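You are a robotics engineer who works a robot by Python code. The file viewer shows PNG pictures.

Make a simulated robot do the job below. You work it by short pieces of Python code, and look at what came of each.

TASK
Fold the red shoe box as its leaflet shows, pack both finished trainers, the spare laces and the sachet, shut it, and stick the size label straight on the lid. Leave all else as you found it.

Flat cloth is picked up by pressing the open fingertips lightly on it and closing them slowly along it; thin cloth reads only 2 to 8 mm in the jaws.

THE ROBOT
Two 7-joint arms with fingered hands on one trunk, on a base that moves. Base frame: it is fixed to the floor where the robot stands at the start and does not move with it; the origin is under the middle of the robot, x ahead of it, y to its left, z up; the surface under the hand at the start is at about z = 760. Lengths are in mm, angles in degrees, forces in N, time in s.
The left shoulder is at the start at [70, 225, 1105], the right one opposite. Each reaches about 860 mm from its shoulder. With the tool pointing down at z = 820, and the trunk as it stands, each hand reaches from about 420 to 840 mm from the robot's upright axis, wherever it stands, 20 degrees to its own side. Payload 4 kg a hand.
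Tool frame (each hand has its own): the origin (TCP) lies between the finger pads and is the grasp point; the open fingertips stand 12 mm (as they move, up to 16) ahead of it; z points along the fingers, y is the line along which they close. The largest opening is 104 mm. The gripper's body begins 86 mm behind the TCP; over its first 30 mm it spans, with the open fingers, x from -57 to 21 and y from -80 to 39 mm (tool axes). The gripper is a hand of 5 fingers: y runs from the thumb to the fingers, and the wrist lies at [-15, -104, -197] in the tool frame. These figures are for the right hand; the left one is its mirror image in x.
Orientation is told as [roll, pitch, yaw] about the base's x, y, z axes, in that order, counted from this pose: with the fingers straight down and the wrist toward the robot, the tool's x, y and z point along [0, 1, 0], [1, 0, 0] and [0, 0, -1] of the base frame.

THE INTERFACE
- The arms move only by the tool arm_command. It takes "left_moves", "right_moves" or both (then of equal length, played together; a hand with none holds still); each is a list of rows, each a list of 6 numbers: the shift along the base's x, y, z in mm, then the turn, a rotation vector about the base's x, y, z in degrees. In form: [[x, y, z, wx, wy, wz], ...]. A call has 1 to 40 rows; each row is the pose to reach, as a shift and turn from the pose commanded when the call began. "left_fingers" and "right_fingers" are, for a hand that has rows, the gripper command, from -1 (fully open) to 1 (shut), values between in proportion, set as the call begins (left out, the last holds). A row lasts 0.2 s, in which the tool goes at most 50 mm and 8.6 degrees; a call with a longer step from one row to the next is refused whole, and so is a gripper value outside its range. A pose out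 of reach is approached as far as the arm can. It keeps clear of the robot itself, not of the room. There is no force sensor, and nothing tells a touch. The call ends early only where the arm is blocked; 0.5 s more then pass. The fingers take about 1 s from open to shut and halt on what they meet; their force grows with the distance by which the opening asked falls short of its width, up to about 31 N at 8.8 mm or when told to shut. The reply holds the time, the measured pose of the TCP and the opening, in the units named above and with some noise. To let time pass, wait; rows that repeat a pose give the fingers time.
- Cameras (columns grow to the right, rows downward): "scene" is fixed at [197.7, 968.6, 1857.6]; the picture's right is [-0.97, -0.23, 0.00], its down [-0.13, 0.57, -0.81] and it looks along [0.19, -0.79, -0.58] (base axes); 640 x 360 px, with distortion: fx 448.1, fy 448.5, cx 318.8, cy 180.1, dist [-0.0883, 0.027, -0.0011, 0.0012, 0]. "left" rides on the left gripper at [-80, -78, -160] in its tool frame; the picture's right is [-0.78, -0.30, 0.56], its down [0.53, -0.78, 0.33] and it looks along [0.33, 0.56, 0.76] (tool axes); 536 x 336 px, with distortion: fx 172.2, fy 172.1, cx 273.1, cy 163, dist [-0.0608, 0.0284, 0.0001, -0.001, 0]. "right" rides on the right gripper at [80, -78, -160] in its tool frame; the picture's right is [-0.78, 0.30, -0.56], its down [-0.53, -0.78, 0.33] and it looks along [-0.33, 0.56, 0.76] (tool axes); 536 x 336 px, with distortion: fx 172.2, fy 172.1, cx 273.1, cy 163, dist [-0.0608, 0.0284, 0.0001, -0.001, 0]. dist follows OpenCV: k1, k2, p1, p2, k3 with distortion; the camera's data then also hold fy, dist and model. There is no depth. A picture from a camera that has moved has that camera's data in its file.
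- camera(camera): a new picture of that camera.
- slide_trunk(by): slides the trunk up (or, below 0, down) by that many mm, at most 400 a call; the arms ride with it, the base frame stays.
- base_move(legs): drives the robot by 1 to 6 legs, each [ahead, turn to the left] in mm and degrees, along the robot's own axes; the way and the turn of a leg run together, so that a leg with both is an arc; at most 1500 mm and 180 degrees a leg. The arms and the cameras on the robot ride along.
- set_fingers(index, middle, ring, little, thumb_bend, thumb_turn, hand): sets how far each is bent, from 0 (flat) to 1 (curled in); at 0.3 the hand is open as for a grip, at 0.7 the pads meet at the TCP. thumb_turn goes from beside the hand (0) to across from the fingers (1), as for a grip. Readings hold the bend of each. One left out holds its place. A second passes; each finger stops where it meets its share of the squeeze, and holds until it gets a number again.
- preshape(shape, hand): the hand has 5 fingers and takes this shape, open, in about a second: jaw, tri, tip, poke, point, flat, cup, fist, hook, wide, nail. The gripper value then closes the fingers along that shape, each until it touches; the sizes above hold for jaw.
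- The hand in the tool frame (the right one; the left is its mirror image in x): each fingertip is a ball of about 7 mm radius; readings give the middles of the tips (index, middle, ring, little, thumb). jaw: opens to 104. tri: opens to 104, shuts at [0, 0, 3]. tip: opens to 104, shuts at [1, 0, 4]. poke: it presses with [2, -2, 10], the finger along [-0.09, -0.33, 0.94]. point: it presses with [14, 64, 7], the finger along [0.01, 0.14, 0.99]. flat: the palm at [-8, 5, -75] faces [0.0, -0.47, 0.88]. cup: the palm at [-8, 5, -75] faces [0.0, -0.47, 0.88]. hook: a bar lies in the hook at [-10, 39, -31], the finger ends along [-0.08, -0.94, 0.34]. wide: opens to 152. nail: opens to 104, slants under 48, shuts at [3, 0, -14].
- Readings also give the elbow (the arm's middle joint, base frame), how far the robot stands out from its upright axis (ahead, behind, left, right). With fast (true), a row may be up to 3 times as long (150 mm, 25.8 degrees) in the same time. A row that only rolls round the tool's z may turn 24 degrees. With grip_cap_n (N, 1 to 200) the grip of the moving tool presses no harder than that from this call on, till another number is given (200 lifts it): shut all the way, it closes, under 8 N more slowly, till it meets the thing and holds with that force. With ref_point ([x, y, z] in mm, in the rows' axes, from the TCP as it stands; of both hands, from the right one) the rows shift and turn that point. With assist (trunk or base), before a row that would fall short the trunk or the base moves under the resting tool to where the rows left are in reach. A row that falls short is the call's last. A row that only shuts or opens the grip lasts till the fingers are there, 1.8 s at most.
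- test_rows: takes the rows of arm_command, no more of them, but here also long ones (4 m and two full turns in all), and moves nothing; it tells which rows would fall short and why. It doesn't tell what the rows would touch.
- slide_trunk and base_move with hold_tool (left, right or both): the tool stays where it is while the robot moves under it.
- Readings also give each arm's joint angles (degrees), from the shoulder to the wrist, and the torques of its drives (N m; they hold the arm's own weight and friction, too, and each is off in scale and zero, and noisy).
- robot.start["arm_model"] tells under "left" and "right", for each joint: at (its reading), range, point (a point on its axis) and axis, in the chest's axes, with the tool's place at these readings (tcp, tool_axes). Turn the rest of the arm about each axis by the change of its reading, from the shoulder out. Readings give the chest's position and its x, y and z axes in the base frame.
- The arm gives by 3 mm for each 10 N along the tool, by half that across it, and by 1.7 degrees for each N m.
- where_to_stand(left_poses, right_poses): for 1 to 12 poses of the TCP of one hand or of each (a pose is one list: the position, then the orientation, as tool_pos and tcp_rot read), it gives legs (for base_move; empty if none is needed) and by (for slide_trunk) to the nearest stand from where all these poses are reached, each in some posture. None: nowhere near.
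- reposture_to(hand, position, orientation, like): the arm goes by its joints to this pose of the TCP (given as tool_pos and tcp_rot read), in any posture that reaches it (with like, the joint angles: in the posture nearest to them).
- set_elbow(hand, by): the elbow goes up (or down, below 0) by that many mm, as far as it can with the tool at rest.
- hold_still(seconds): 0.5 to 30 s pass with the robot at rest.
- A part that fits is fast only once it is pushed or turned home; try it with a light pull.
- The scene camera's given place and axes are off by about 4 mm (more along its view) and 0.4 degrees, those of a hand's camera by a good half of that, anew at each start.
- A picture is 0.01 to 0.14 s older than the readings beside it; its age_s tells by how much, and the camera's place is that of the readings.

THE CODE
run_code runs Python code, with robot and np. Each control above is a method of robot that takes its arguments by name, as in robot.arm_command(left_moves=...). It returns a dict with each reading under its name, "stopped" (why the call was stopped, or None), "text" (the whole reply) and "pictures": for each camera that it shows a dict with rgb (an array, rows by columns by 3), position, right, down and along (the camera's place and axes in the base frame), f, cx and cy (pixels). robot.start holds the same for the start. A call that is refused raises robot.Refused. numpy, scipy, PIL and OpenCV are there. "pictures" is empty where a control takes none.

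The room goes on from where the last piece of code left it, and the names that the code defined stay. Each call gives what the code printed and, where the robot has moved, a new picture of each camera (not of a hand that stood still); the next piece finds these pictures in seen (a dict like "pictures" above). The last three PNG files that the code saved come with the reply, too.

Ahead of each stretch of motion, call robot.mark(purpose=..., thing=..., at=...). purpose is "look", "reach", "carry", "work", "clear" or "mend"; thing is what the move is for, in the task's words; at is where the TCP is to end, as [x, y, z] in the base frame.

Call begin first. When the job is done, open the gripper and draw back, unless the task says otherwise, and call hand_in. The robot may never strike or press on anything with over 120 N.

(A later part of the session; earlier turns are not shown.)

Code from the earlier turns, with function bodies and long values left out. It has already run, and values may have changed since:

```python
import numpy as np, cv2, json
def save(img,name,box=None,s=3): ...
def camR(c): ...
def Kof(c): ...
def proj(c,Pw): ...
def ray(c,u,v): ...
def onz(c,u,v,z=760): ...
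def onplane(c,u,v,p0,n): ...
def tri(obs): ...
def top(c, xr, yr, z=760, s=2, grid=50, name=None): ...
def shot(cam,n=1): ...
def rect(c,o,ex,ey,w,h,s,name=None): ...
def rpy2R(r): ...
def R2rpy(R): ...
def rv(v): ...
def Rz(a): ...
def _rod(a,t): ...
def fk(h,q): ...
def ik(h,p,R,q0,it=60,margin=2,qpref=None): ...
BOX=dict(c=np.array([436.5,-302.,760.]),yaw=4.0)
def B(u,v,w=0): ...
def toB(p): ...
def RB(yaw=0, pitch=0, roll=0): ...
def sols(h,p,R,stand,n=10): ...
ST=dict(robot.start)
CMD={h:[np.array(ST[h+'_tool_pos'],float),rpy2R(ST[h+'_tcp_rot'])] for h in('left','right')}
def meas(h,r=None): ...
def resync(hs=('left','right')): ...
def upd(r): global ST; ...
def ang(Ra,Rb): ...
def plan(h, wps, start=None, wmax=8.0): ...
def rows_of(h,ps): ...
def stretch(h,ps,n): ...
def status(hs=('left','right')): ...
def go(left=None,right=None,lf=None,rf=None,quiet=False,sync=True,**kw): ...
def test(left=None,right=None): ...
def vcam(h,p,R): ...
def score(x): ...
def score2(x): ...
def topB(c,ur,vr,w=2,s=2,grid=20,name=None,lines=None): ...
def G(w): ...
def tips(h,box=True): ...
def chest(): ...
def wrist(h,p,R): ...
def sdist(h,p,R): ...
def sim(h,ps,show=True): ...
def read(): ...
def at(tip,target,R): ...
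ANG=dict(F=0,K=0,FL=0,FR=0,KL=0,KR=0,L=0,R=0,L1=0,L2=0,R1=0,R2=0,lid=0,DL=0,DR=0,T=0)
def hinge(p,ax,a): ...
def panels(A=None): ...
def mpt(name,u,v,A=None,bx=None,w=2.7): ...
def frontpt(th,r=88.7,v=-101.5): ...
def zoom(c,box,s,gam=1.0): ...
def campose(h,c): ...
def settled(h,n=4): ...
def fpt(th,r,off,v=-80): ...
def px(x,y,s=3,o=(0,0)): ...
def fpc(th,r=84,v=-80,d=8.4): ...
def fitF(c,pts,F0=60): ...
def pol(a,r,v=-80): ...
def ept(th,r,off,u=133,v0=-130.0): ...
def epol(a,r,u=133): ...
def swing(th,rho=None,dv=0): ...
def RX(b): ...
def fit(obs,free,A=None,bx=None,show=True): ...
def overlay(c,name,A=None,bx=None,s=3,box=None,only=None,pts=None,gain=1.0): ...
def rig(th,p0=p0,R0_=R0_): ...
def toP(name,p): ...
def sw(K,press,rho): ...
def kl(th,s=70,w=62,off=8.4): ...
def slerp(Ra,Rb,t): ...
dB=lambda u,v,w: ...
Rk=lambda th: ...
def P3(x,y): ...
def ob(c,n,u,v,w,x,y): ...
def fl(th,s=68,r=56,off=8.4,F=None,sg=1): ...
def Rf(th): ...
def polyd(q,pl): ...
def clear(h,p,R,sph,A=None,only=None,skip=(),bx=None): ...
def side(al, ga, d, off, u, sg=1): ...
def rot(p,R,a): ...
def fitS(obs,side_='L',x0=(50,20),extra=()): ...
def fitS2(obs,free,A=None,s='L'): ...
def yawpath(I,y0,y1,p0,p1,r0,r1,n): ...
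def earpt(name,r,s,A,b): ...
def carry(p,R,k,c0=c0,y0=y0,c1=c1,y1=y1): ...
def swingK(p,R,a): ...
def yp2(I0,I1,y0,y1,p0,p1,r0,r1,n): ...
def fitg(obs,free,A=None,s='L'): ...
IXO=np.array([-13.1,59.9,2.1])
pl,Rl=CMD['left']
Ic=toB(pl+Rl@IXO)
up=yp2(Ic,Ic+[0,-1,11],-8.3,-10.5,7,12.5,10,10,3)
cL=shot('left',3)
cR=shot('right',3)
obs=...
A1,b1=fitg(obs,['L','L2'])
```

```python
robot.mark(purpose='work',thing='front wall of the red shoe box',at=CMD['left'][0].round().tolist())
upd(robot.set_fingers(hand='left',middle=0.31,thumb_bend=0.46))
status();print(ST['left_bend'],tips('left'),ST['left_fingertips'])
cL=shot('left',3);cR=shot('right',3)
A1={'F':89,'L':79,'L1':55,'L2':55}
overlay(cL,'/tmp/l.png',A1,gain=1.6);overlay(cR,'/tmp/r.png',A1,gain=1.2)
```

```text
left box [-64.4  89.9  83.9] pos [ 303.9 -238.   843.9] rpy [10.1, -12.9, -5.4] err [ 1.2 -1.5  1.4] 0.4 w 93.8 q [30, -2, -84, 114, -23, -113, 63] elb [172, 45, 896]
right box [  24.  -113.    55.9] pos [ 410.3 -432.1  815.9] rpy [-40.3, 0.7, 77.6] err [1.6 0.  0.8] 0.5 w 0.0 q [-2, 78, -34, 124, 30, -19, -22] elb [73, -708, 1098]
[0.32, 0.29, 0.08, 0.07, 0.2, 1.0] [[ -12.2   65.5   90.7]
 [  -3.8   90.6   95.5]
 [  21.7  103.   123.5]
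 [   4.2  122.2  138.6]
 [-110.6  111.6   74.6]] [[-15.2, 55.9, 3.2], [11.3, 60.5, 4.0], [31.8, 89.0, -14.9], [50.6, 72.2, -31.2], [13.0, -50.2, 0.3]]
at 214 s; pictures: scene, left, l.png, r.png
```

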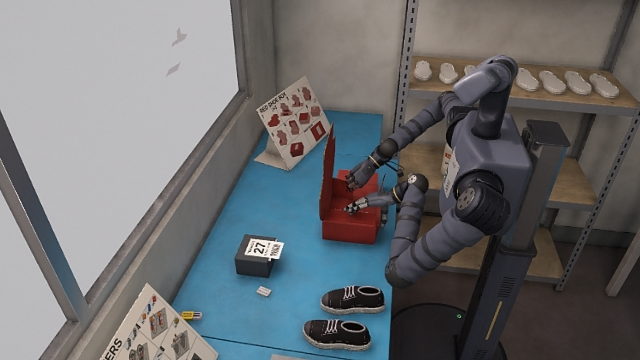

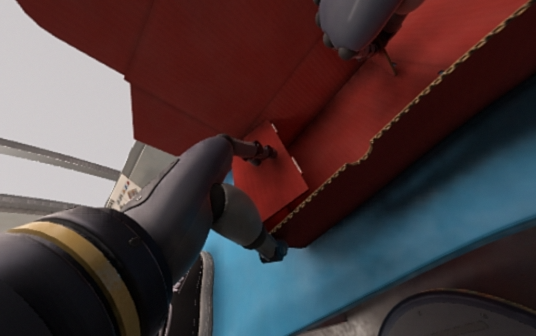

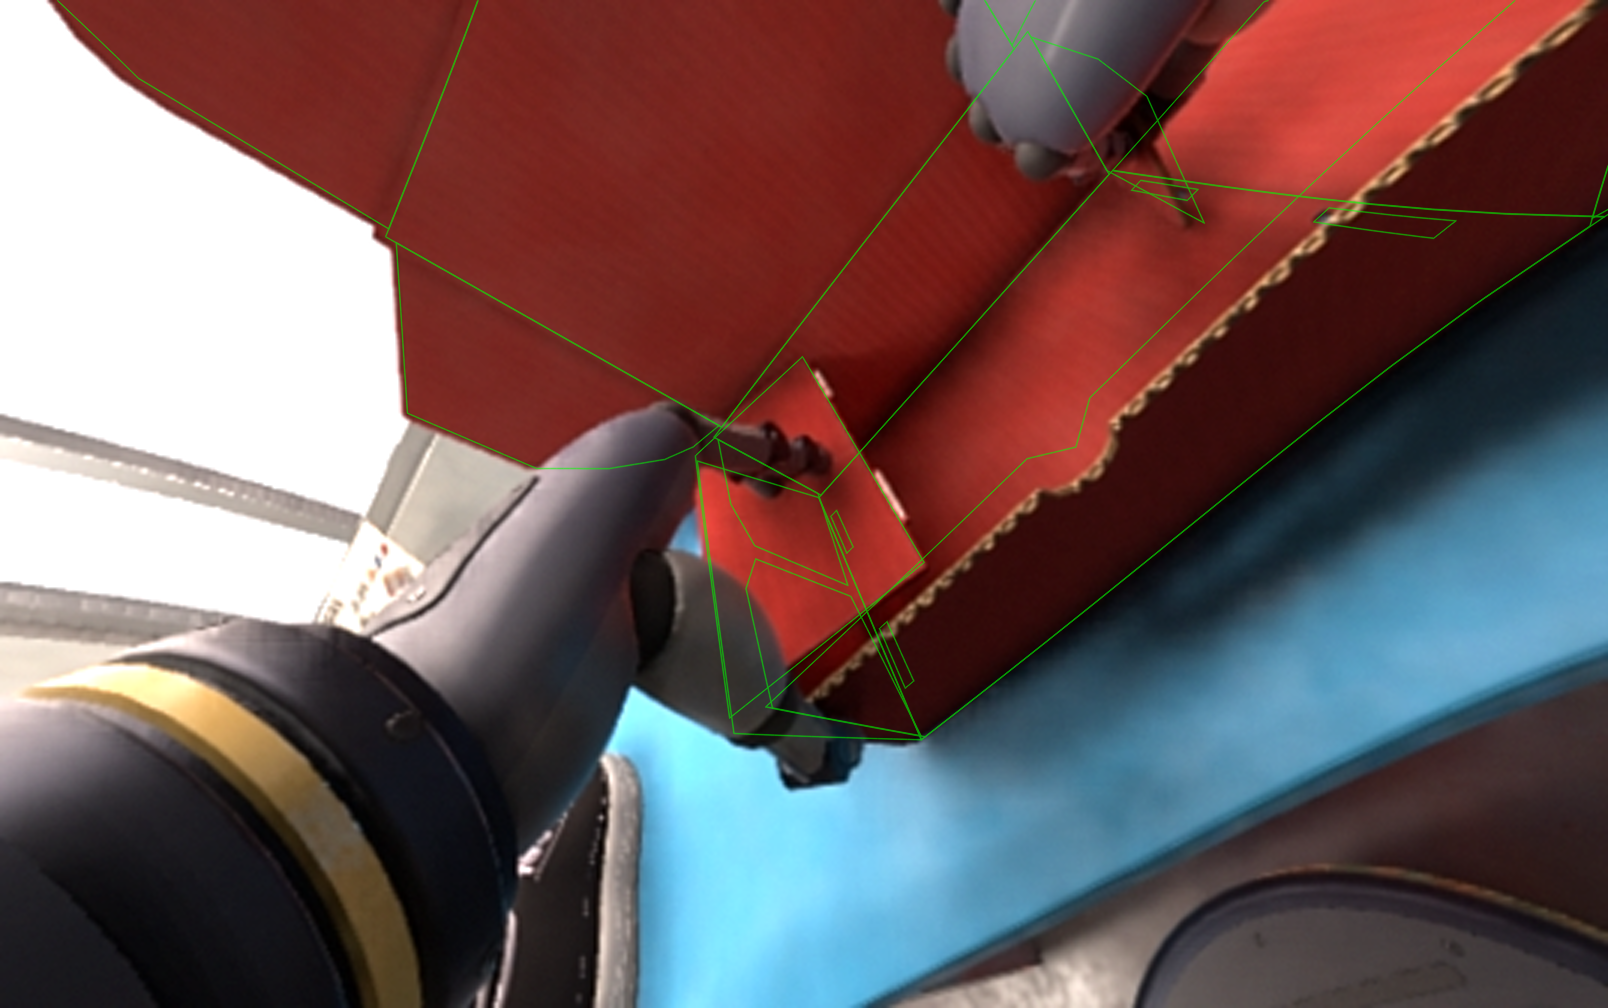

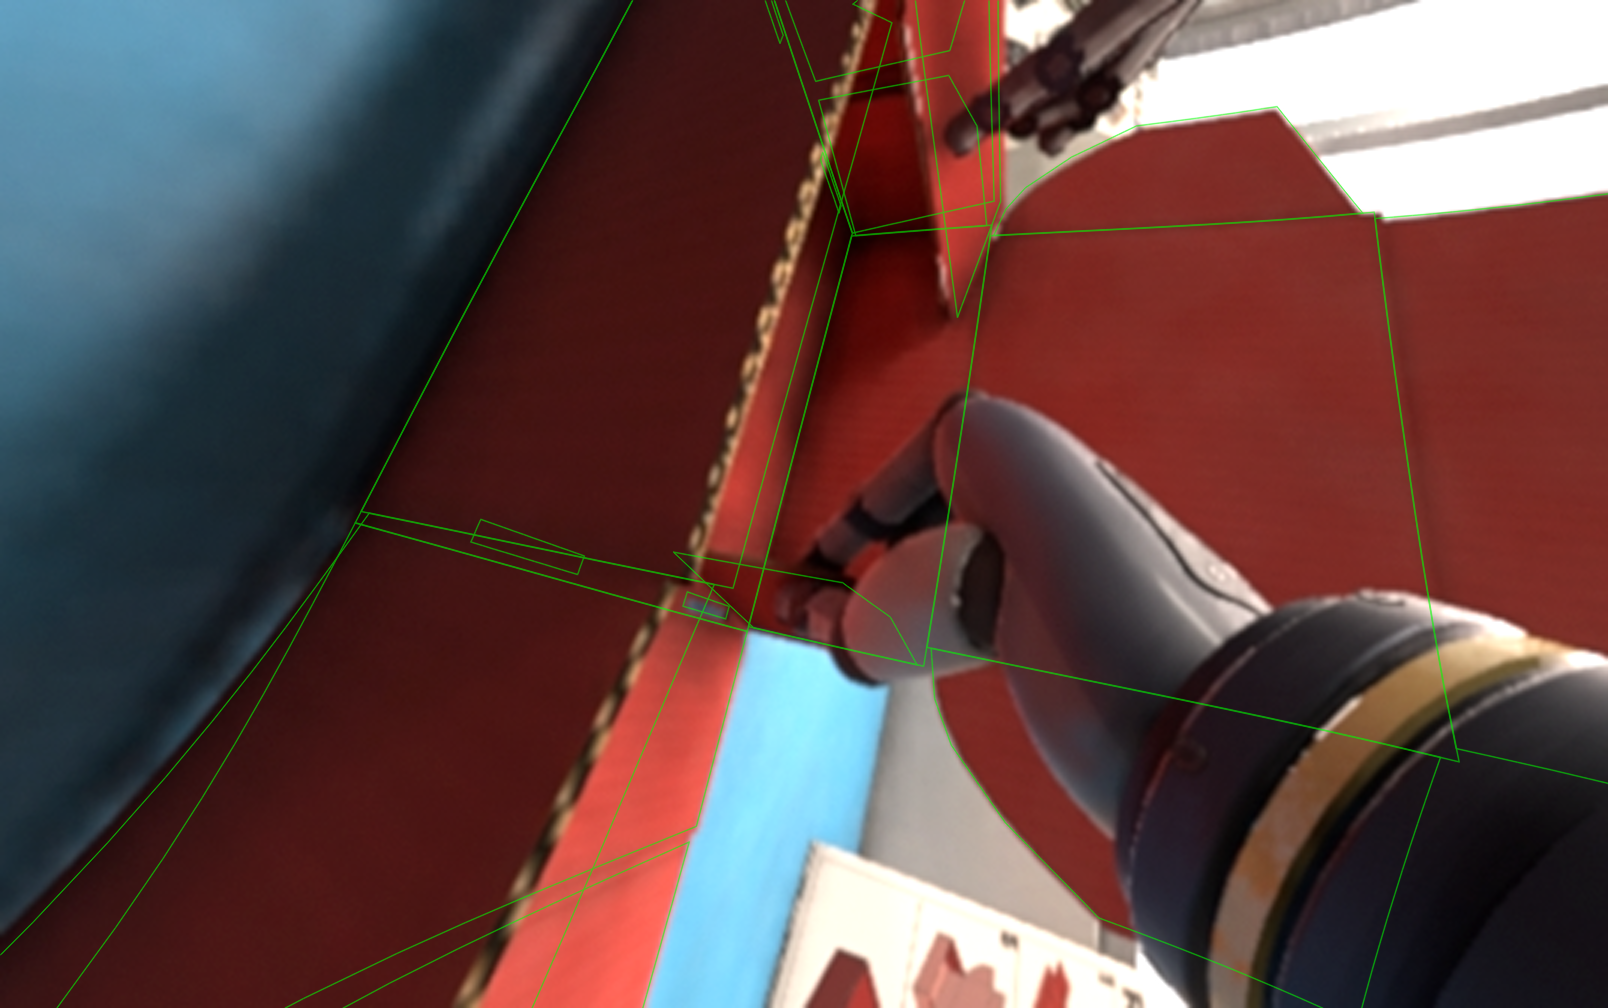

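```python
upd(robot.set_fingers(hand='left',thumb_bend=0.46))
status();print(ST['left_bend'],tips('left'),ST['left_fingertips'])
cL=shot('left',3);cR=shot('right',3)
overlay(cL,'/tmp/l.png',A1,gain=1.6);overlay(cR,'/tmp/r.png',A1,gain=1.2)
```

```text
left box [-65.6  90.8  83.4] pos [ 302.6 -237.2  843.4] rpy [10.2, -12.9, -5.4] err [ 0.  -0.6  0.9] 0.4 w 90.4 q [30, -2, -85, 114, -23, -113, 63] elb [173, 44, 896]
right box [  24.  -112.9   55.9] pos [ 410.3 -432.   815.9] rpy [-40.3, 0.7, 77.6] err [1.6 0.1 0.8] 0.5 w 0.0 q [-2, 78, -34, 124, 30, -19, -22] elb [73, -708, 1098]
[0.32, 0.31, 0.08, 0.07, 0.33, 1.0] [[ -13.8   66.4   89.4]
 [  -7.4   92.5   95.7]
 [  20.5  103.9  123.1]
 [   3.   123.   138.2]
 [-110.6  105.8   72.5]] [[-15.4, 55.4, 3.9], [12.0, 58.2, 2.9], [31.8, 89.0, -14.9], [50.6, 72.2, -31.2], [6.3, -48.2, 1.3]]
at 215 s; pictures: scene, left, l.png, r.png
```

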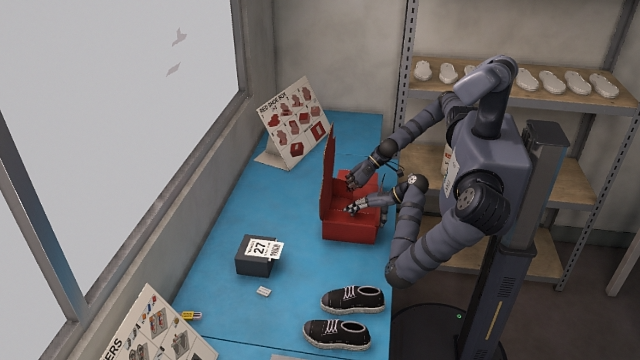

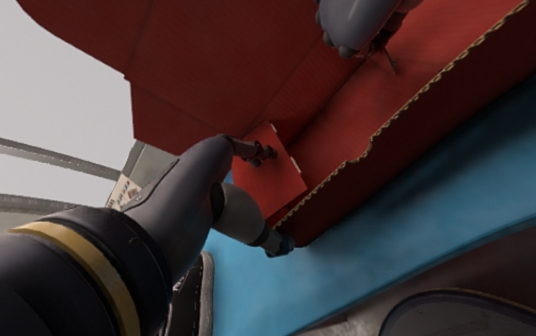

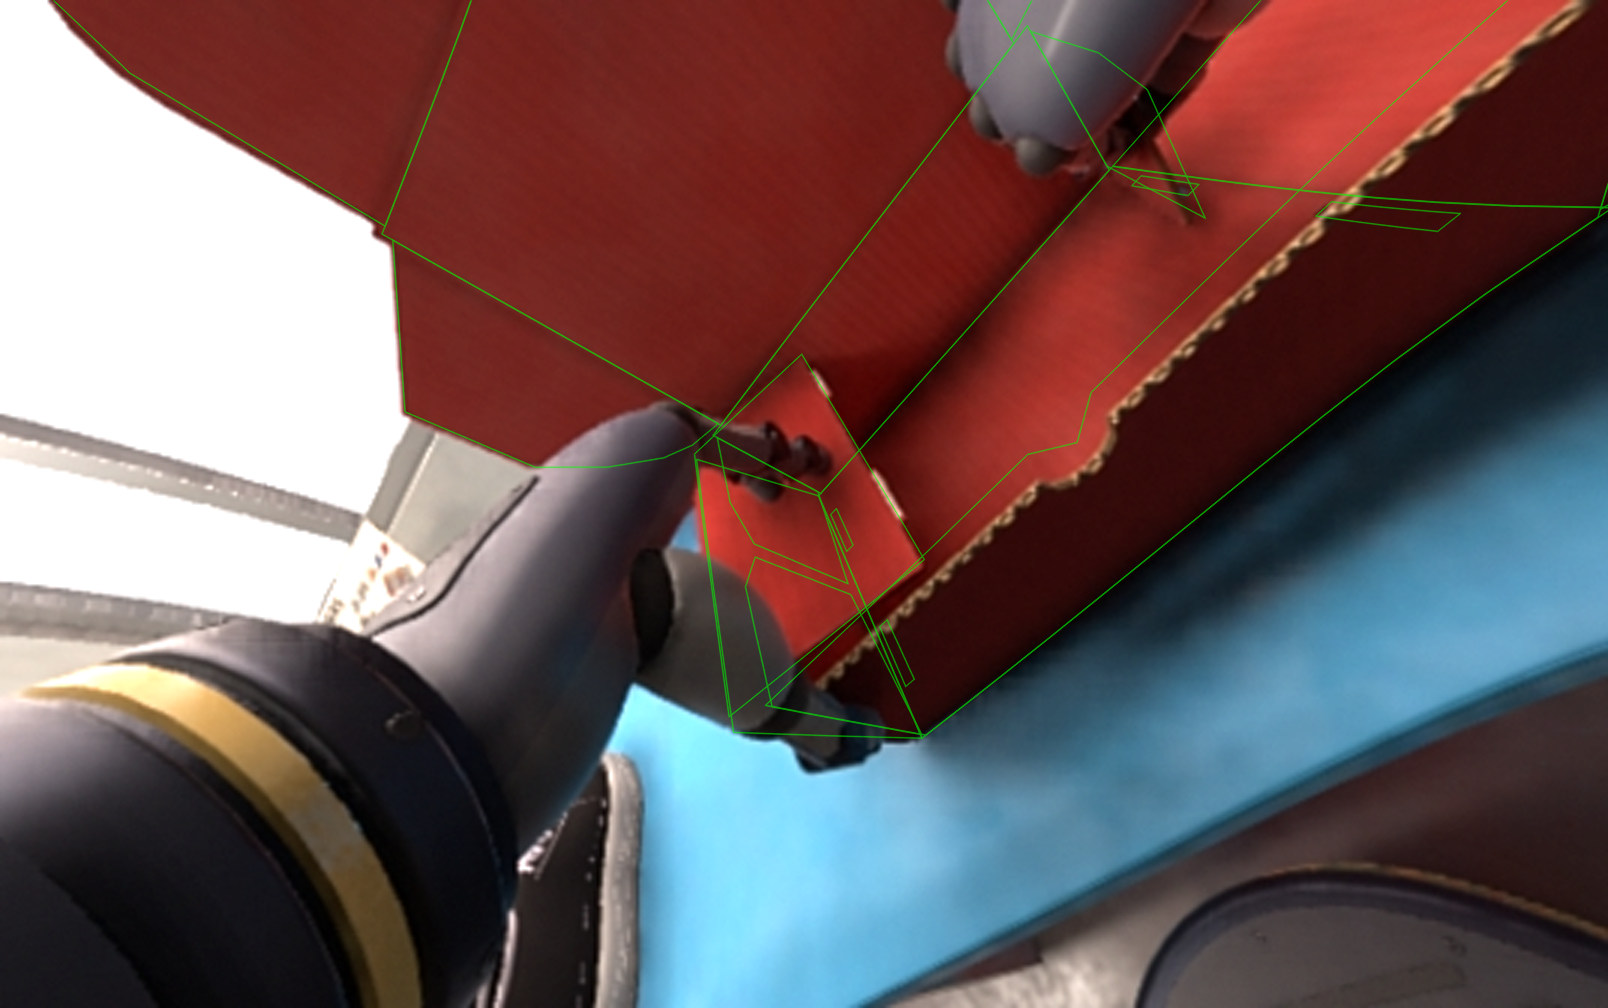

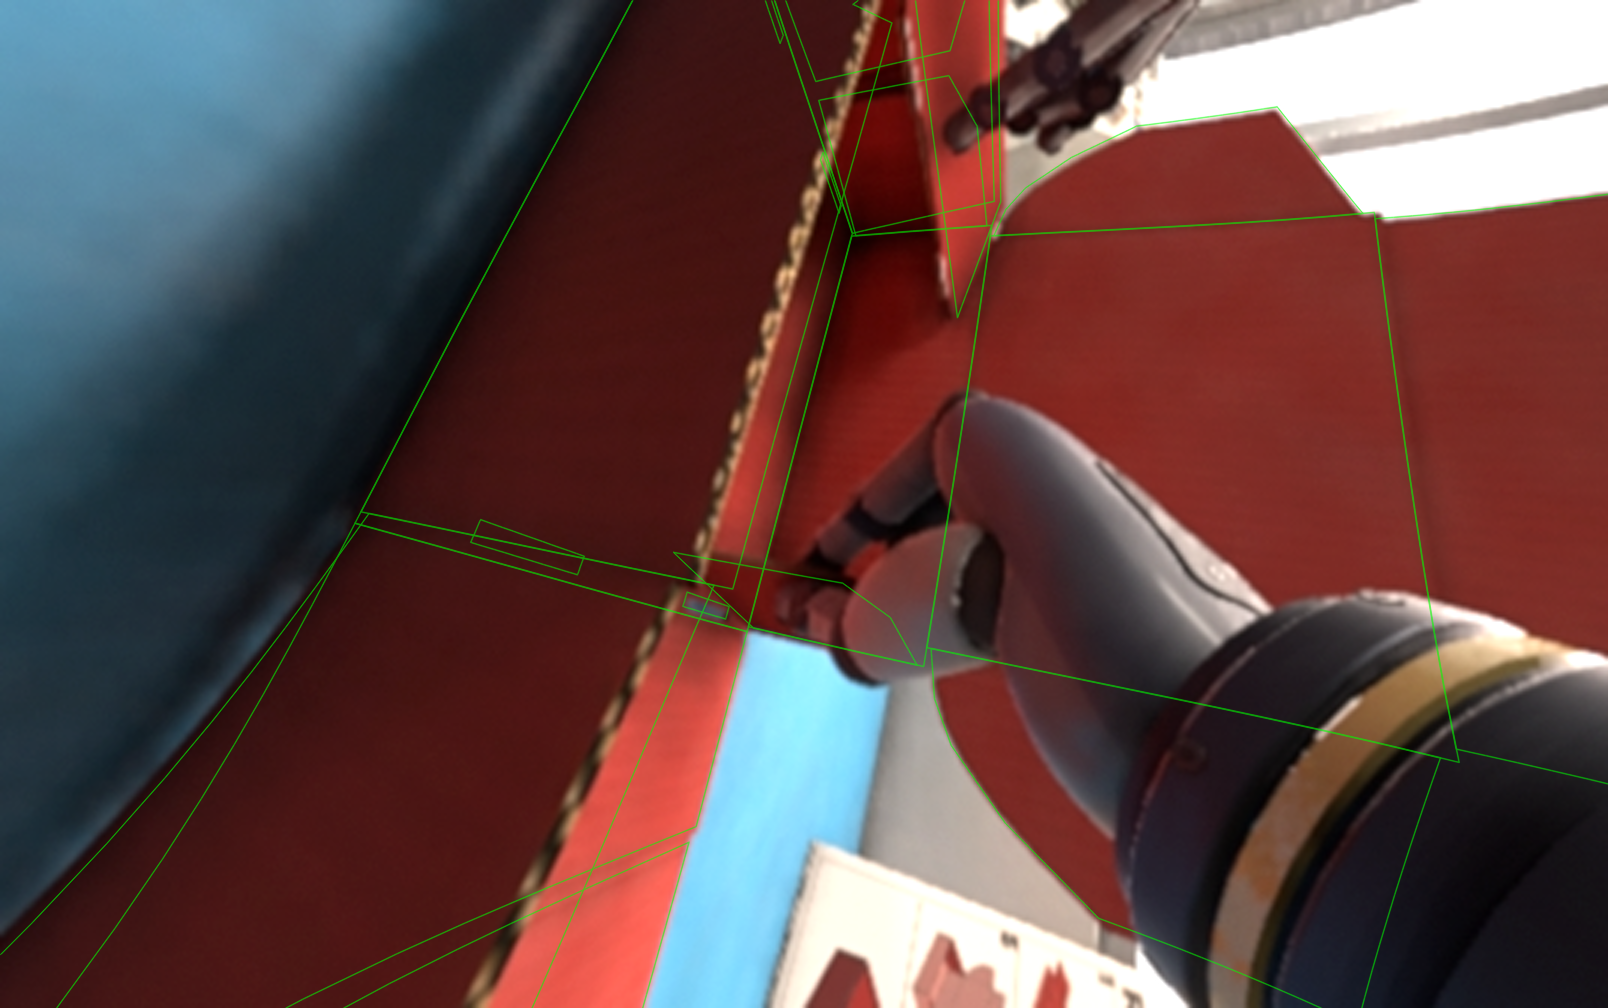

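```python
cL=shot('left',10);cR=shot('right',10);cS=shot('scene',10)
save(zoom(cL,(230,160,350,270),10,0.5),'/tmp/z1.png',None,1)
save(zoom(cR,(250,0,370,100),10,0.5),'/tmp/z2.png',None,1)
save(zoom(cS,(305,160,405,250),12,0.6),'/tmp/z3.png',None,1)
print(ST['left_joint torques'])
```

```text
[6.86, -5.95, 3.68, 4.04, -0.43, 0.28, 0.0]
at 215 s; pictures: z1.png, z2.png, z3.png
```

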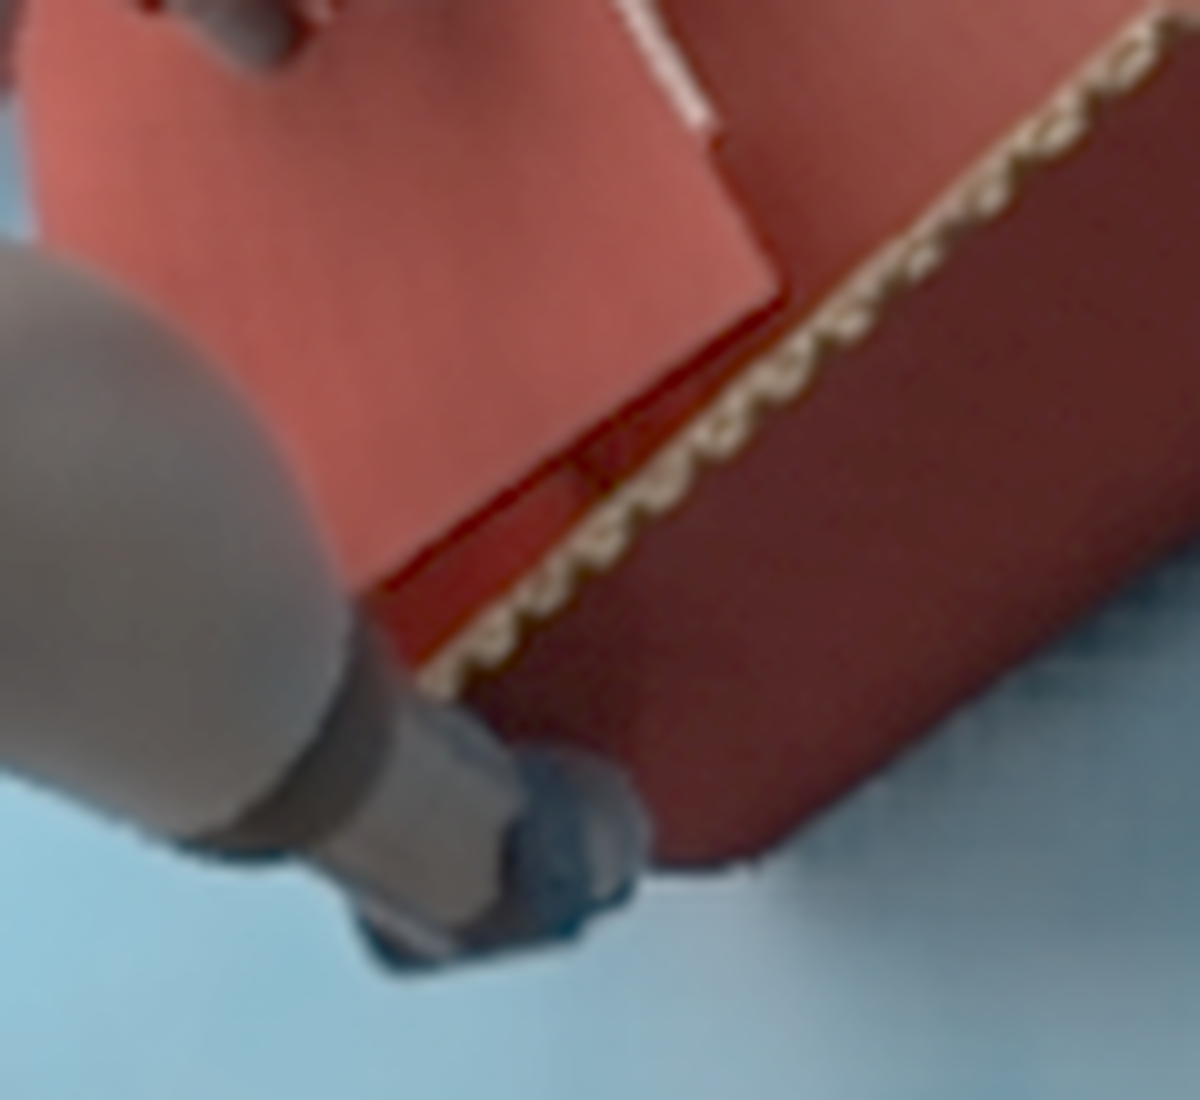

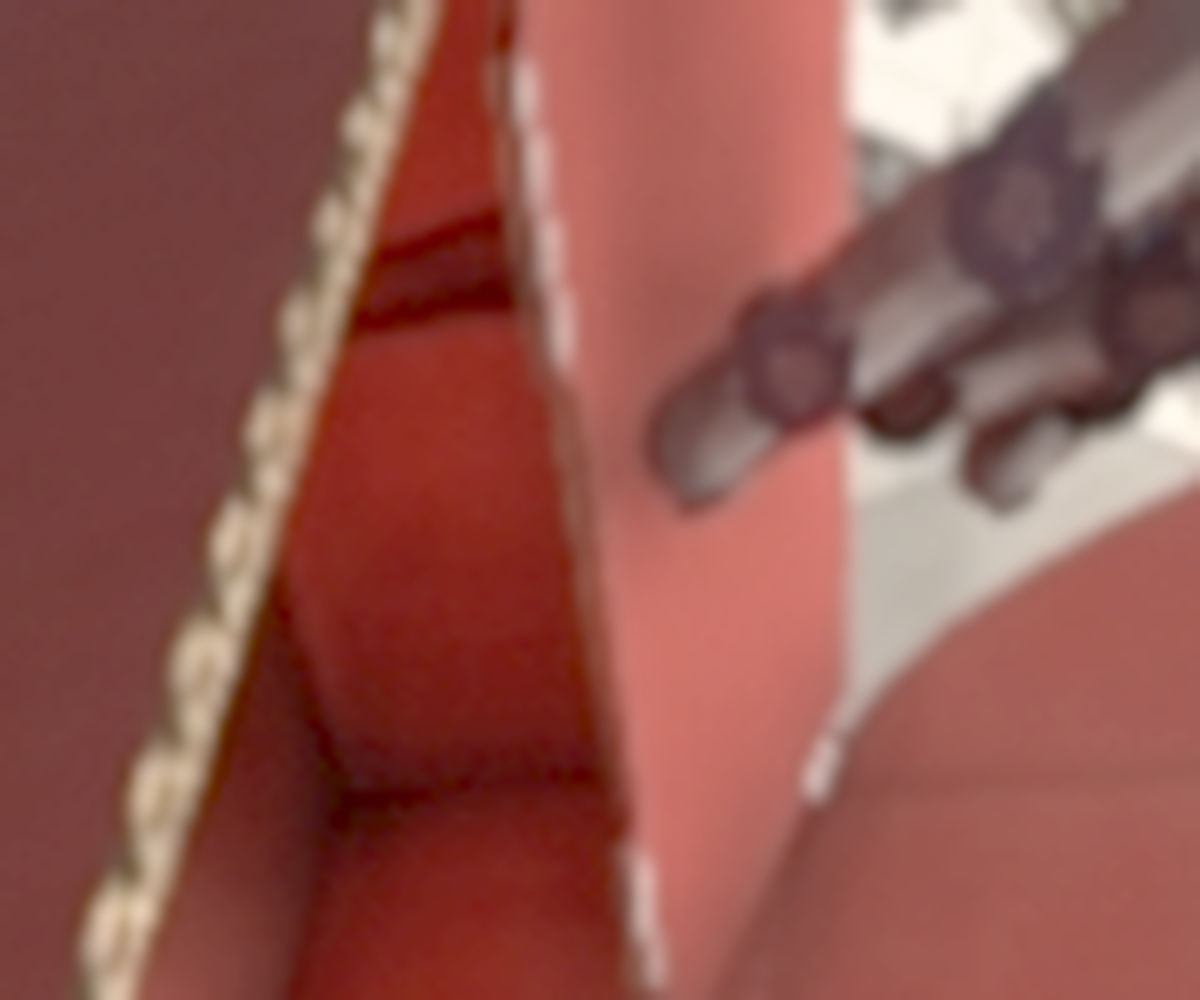

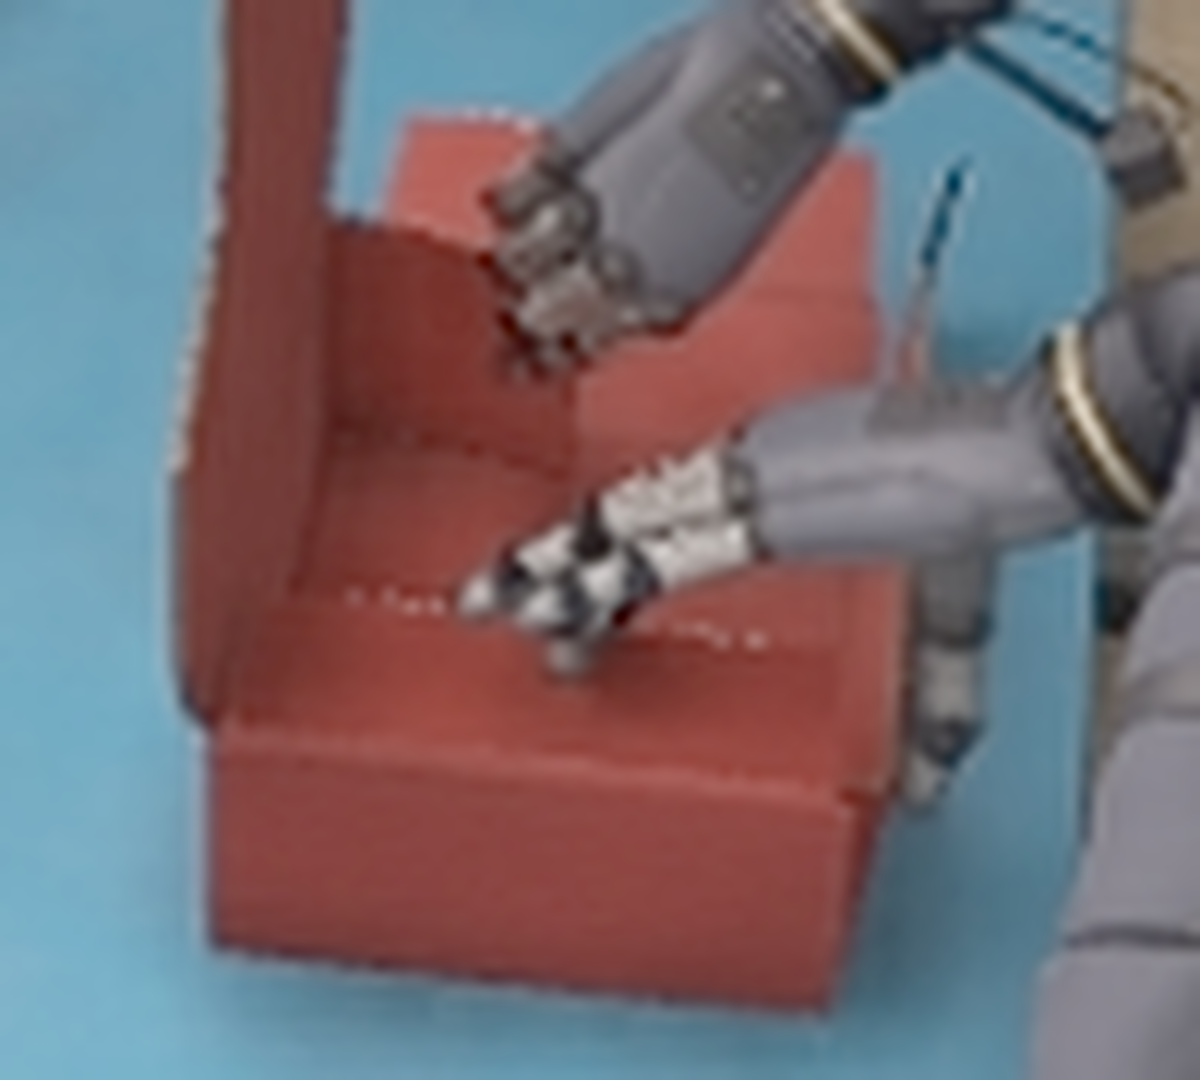

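```python
print(ST['text'])
MID=np.array([12,58.2,2.9]);THB=np.array([6.3,-48.2,1.3])
pl,Rl=CMD['left'];Mc=toB(pl+Rl@MID);Tc=toB(pl+Rl@THB);print(Mc,Tc)
def mp(M0,M1,y0,y1,p0,p1,r0,r1,n):
    out=[]
    for k in np.linspace(0,1,n+1)[1:]:
        R=RB(y0+(y1-y0)*k,p0+(p1-p0)*k,r0+(r1-r0)*k);out.append((at(MID,B(*(np.array(M0)+(np.array(M1)-M0)*k)),R),R))
    return out
up=mp(Mc,Mc+[-1,-5,9],-10.5,-14,12.5,17,10,10,2)
for p,R in up: print(toB(p+np.array([MID,IXO,THB])@R.T).round(1).tolist(),wrist('left',p,R).round())
test(up)
```

```text
time_s: 215.1
left_tool_pos: [302.6, -237.2, 843.4]
left_tcp_rot: [10.2, -12.9, -5.4]
left_gripper_width: 90.4
left_shape: fingers
left_bend: [0.32, 0.31, 0.08, 0.07, 0.33, 1.0]
left_fingertips: [[-15.4, 55.4, 3.9], [12.0, 58.2, 2.9], [31.8, 89.0, -14.9], [50.6, 72.2, -31.2], [6.3, -48.2, 1.3]]
left_joint angles: [30.1, -1.6, -84.6, 114.4, -22.8, -113.1, 63.0]
left_joint torques: [6.86, -5.95, 3.68, 4.04, -0.43, 0.28, 0.0]
left_elbow: [172.8, 43.8, 895.8]
right_tool_pos: [410.3, -432.0, 815.9]
right_tcp_rot: [-40.3, 0.7, 77.6]
right_gripper_width: 0.0
right_shape: tip
right_bend: [0.7, 1.0, 1.0, 1.0, 0.68, 1.0]
right_fingertips: [[2.4, 1.7, 4.1], [-8.7, -3.0, -57.4], [-25.3, -4.5, -64.5], [-36.9, -5.2, -70.9], [0.7, -8.5, 1.5]]
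right_joint angles: [-2.3, 78.1, -33.9, 124.0, 30.5, -19.3, -22.2]
right_joint torques: [3.5, 8.85, 6.67, 2.61, 0.14, 0.34, 0.1]
right_elbow: [73.1, -707.8, 1097.6]
trunk travel left (down, up): [-675.0, 265.0]
robot x, y, heading: [-55.1, -168.0, 4.1]
stands out: [461.0, 270.0, 308.0, 620.0]
chest position: [-50.8, -167.5, 1179.3]
chest axes: [[0.9975, 0.0711, 0.0002], [-0.0711, 0.9975, -0.0001], [-0.0002, 0.0001, 1.0]]
[-7.3835778  93.16281952 94.36012265] [-110.72030947  106.32357999   71.9029574 ]
[[-7.9, 90.7, 98.9], [-10.7, 65.8, 95.8], [-109.8, 106.8, 72.3]] [ 150. -238. 1009.]
[[-8.4, 88.2, 103.4], [-11.8, 63.4, 100.4], [-108.7, 107.1, 72.8]] [ 144. -233. 1005.]
every row is in reach
left fingertips at the last pose, as now bent (base frame): [[354.0, -261.0, 858.0], [360.0, -236.0, 865.0], [385.0, -223.0, 894.0], [366.0, -203.0, 907.0], [259.0, -225.0, 833.0]]
at 215 s; pictures: scene
```

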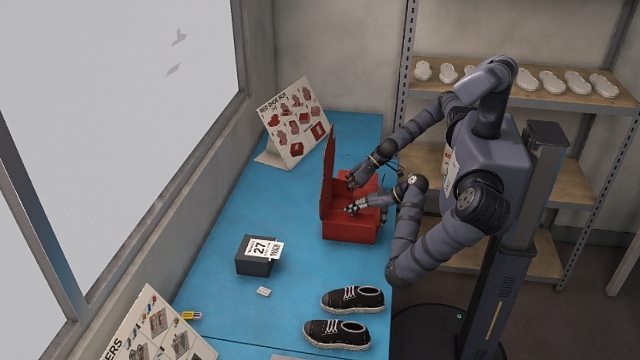

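```python
go(up,grip_cap_n=200)
print(ST['left_bend'],tips('left'),ST['left_fingertips'])
cL=shot('left',3);cR=shot('right',3)
A1={'F':89,'L':81,'L1':50,'L2':50}
overlay(cL,'/tmp/l.png',A1,gain=1.6);overlay(cR,'/tmp/r.png',A1,gain=1.2)
```

```text
left box [-67.7  89.8  85.8] pos [ 300.6 -238.4  845.8] rpy [10.0, -17.1, -8.4] err [-2.2  0.1 -1.3] 0.4 w 91.4 q [30, 0, -87, 116, -26, -110, 62] elb [169, 55, 892]
[0.32, 0.32, 0.08, 0.07, 0.33, 1.0] [[ -16.1   64.1   96.8]
 [ -11.4   87.8  102.2]
 [  15.9   99.1  131.3]
 [  -1.5  119.5  144.8]
 [-111.1  107.4   70.5]] [[-13.7, 57.0, 3.7], [11.0, 57.6, 2.5], [31.8, 89.0, -14.9], [50.6, 72.2, -31.2], [6.6, -48.7, 2.2]]
at 216 s; pictures: scene, left, l.png, r.png
```

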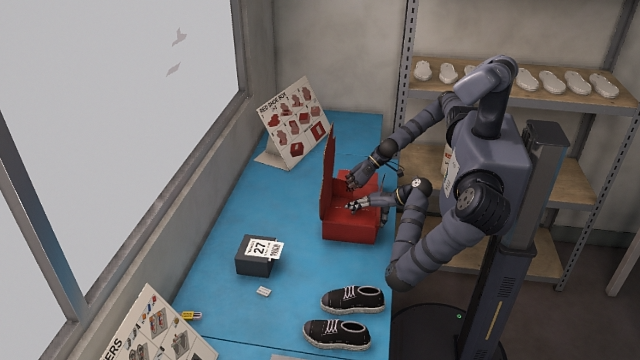

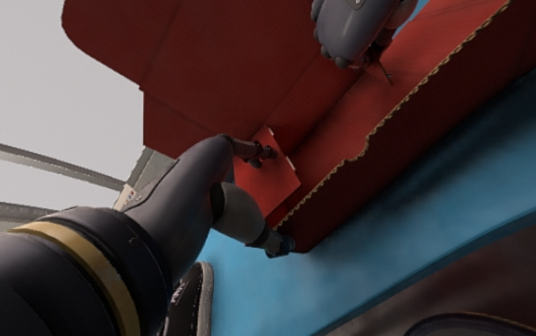

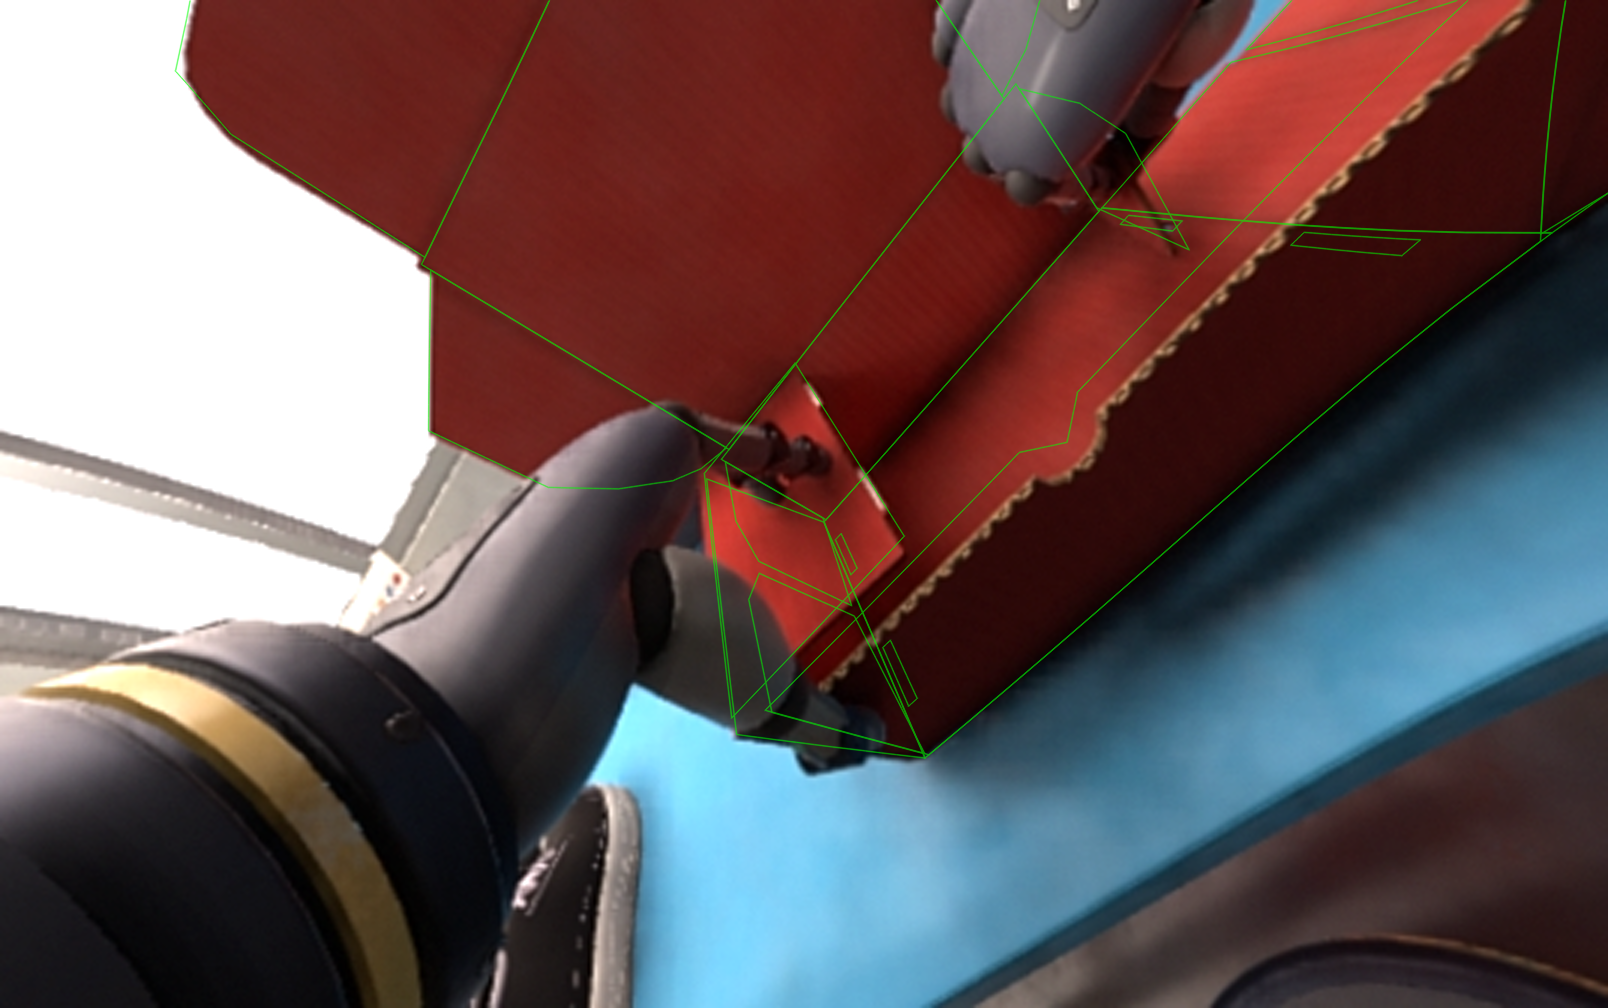

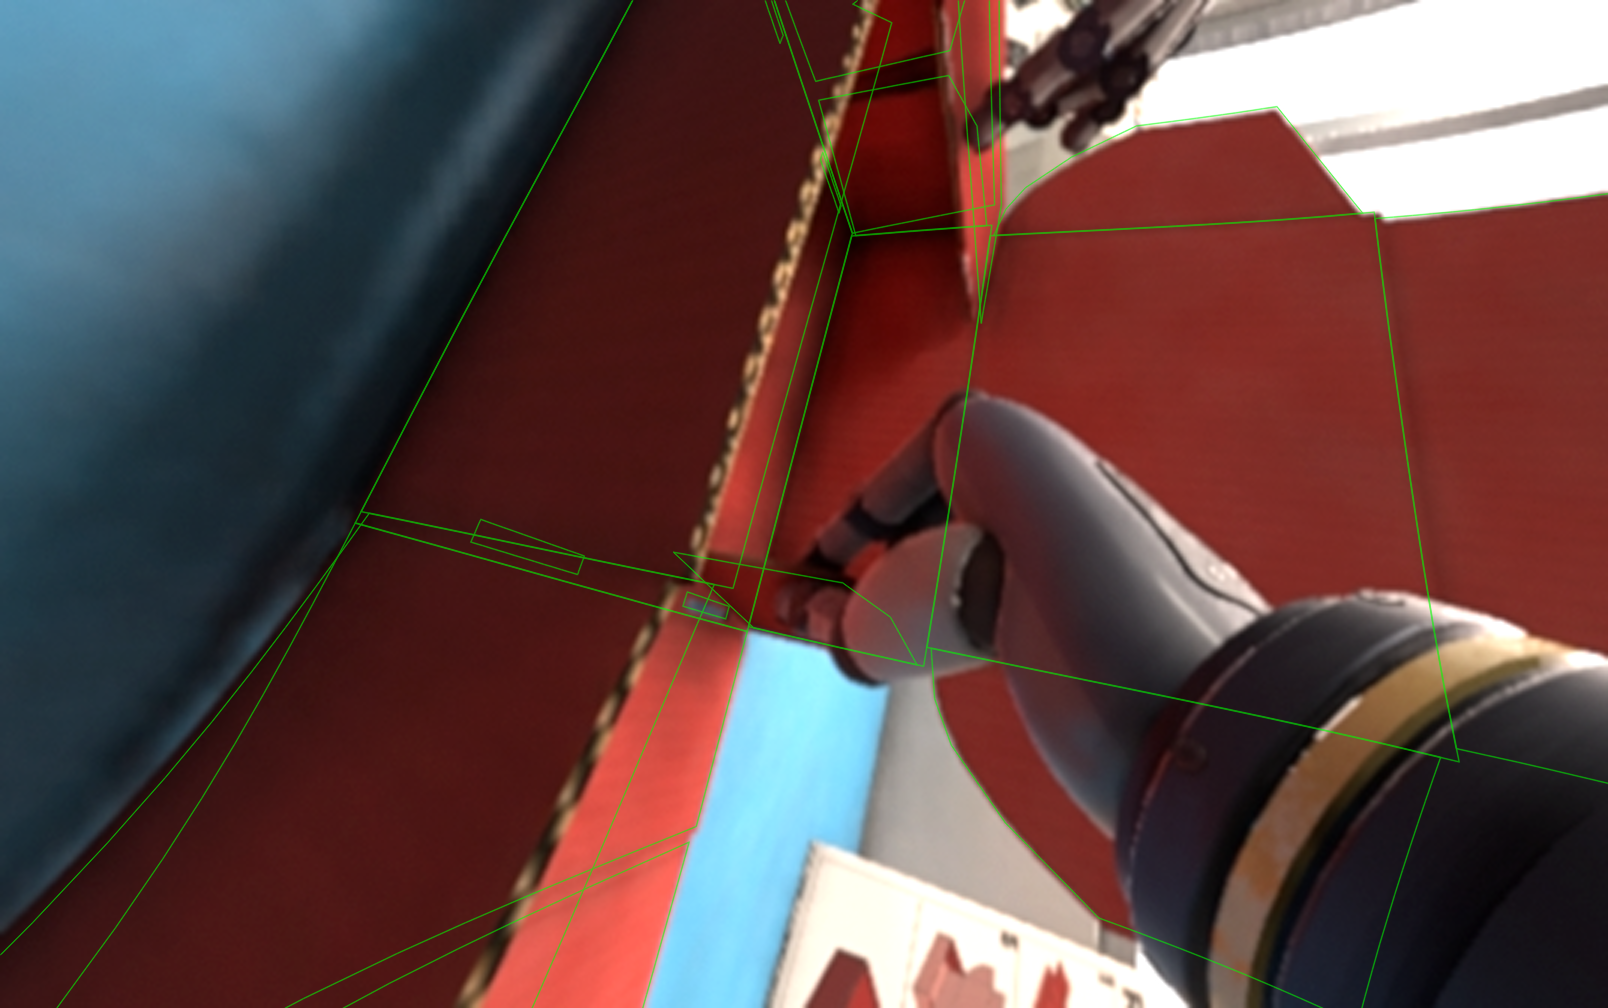

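```python
upd(robot.set_fingers(hand='left',thumb_bend=0.48))
status();print(ST['left_bend'],tips('left'),ST['left_fingertips'])
cL=shot('left',3);cR=shot('right',3)
overlay(cL,'/tmp/l.png',A1,gain=1.6);overlay(cR,'/tmp/r.png',A1,gain=1.2)
```

```text
left box [-67.9  89.9  86. ] pos [ 300.4 -238.3  846. ] rpy [9.9, -17.1, -8.3] err [-2.3  0.2 -1.1] 0.5 w 92.6 q [30, 0, -87, 116, -26, -110, 62] elb [169, 55, 892]
right box [  23.9 -113.    55.8] pos [ 410.2 -432.1  815.8] rpy [-40.3, 0.7, 77.6] err [1.5 0.  0.7] 0.5 w 0.0 q [-2, 78, -34, 124, 30, -19, -22] elb [73, -708, 1098]
[0.32, 0.31, 0.08, 0.07, 0.34, 1.0] [[ -16.2   64.3   97. ]
 [ -10.9   88.3  101. ]
 [  15.7   99.4  131.4]
 [  -1.7  119.8  144.9]
 [-112.3  108.6   71. ]] [[-13.7, 57.0, 3.7], [11.2, 57.8, 4.1], [31.8, 89.0, -14.9], [50.6, 72.2, -31.2], [7.6, -49.8, 1.7]]
at 217 s; pictures: scene, l.png, r.png
```

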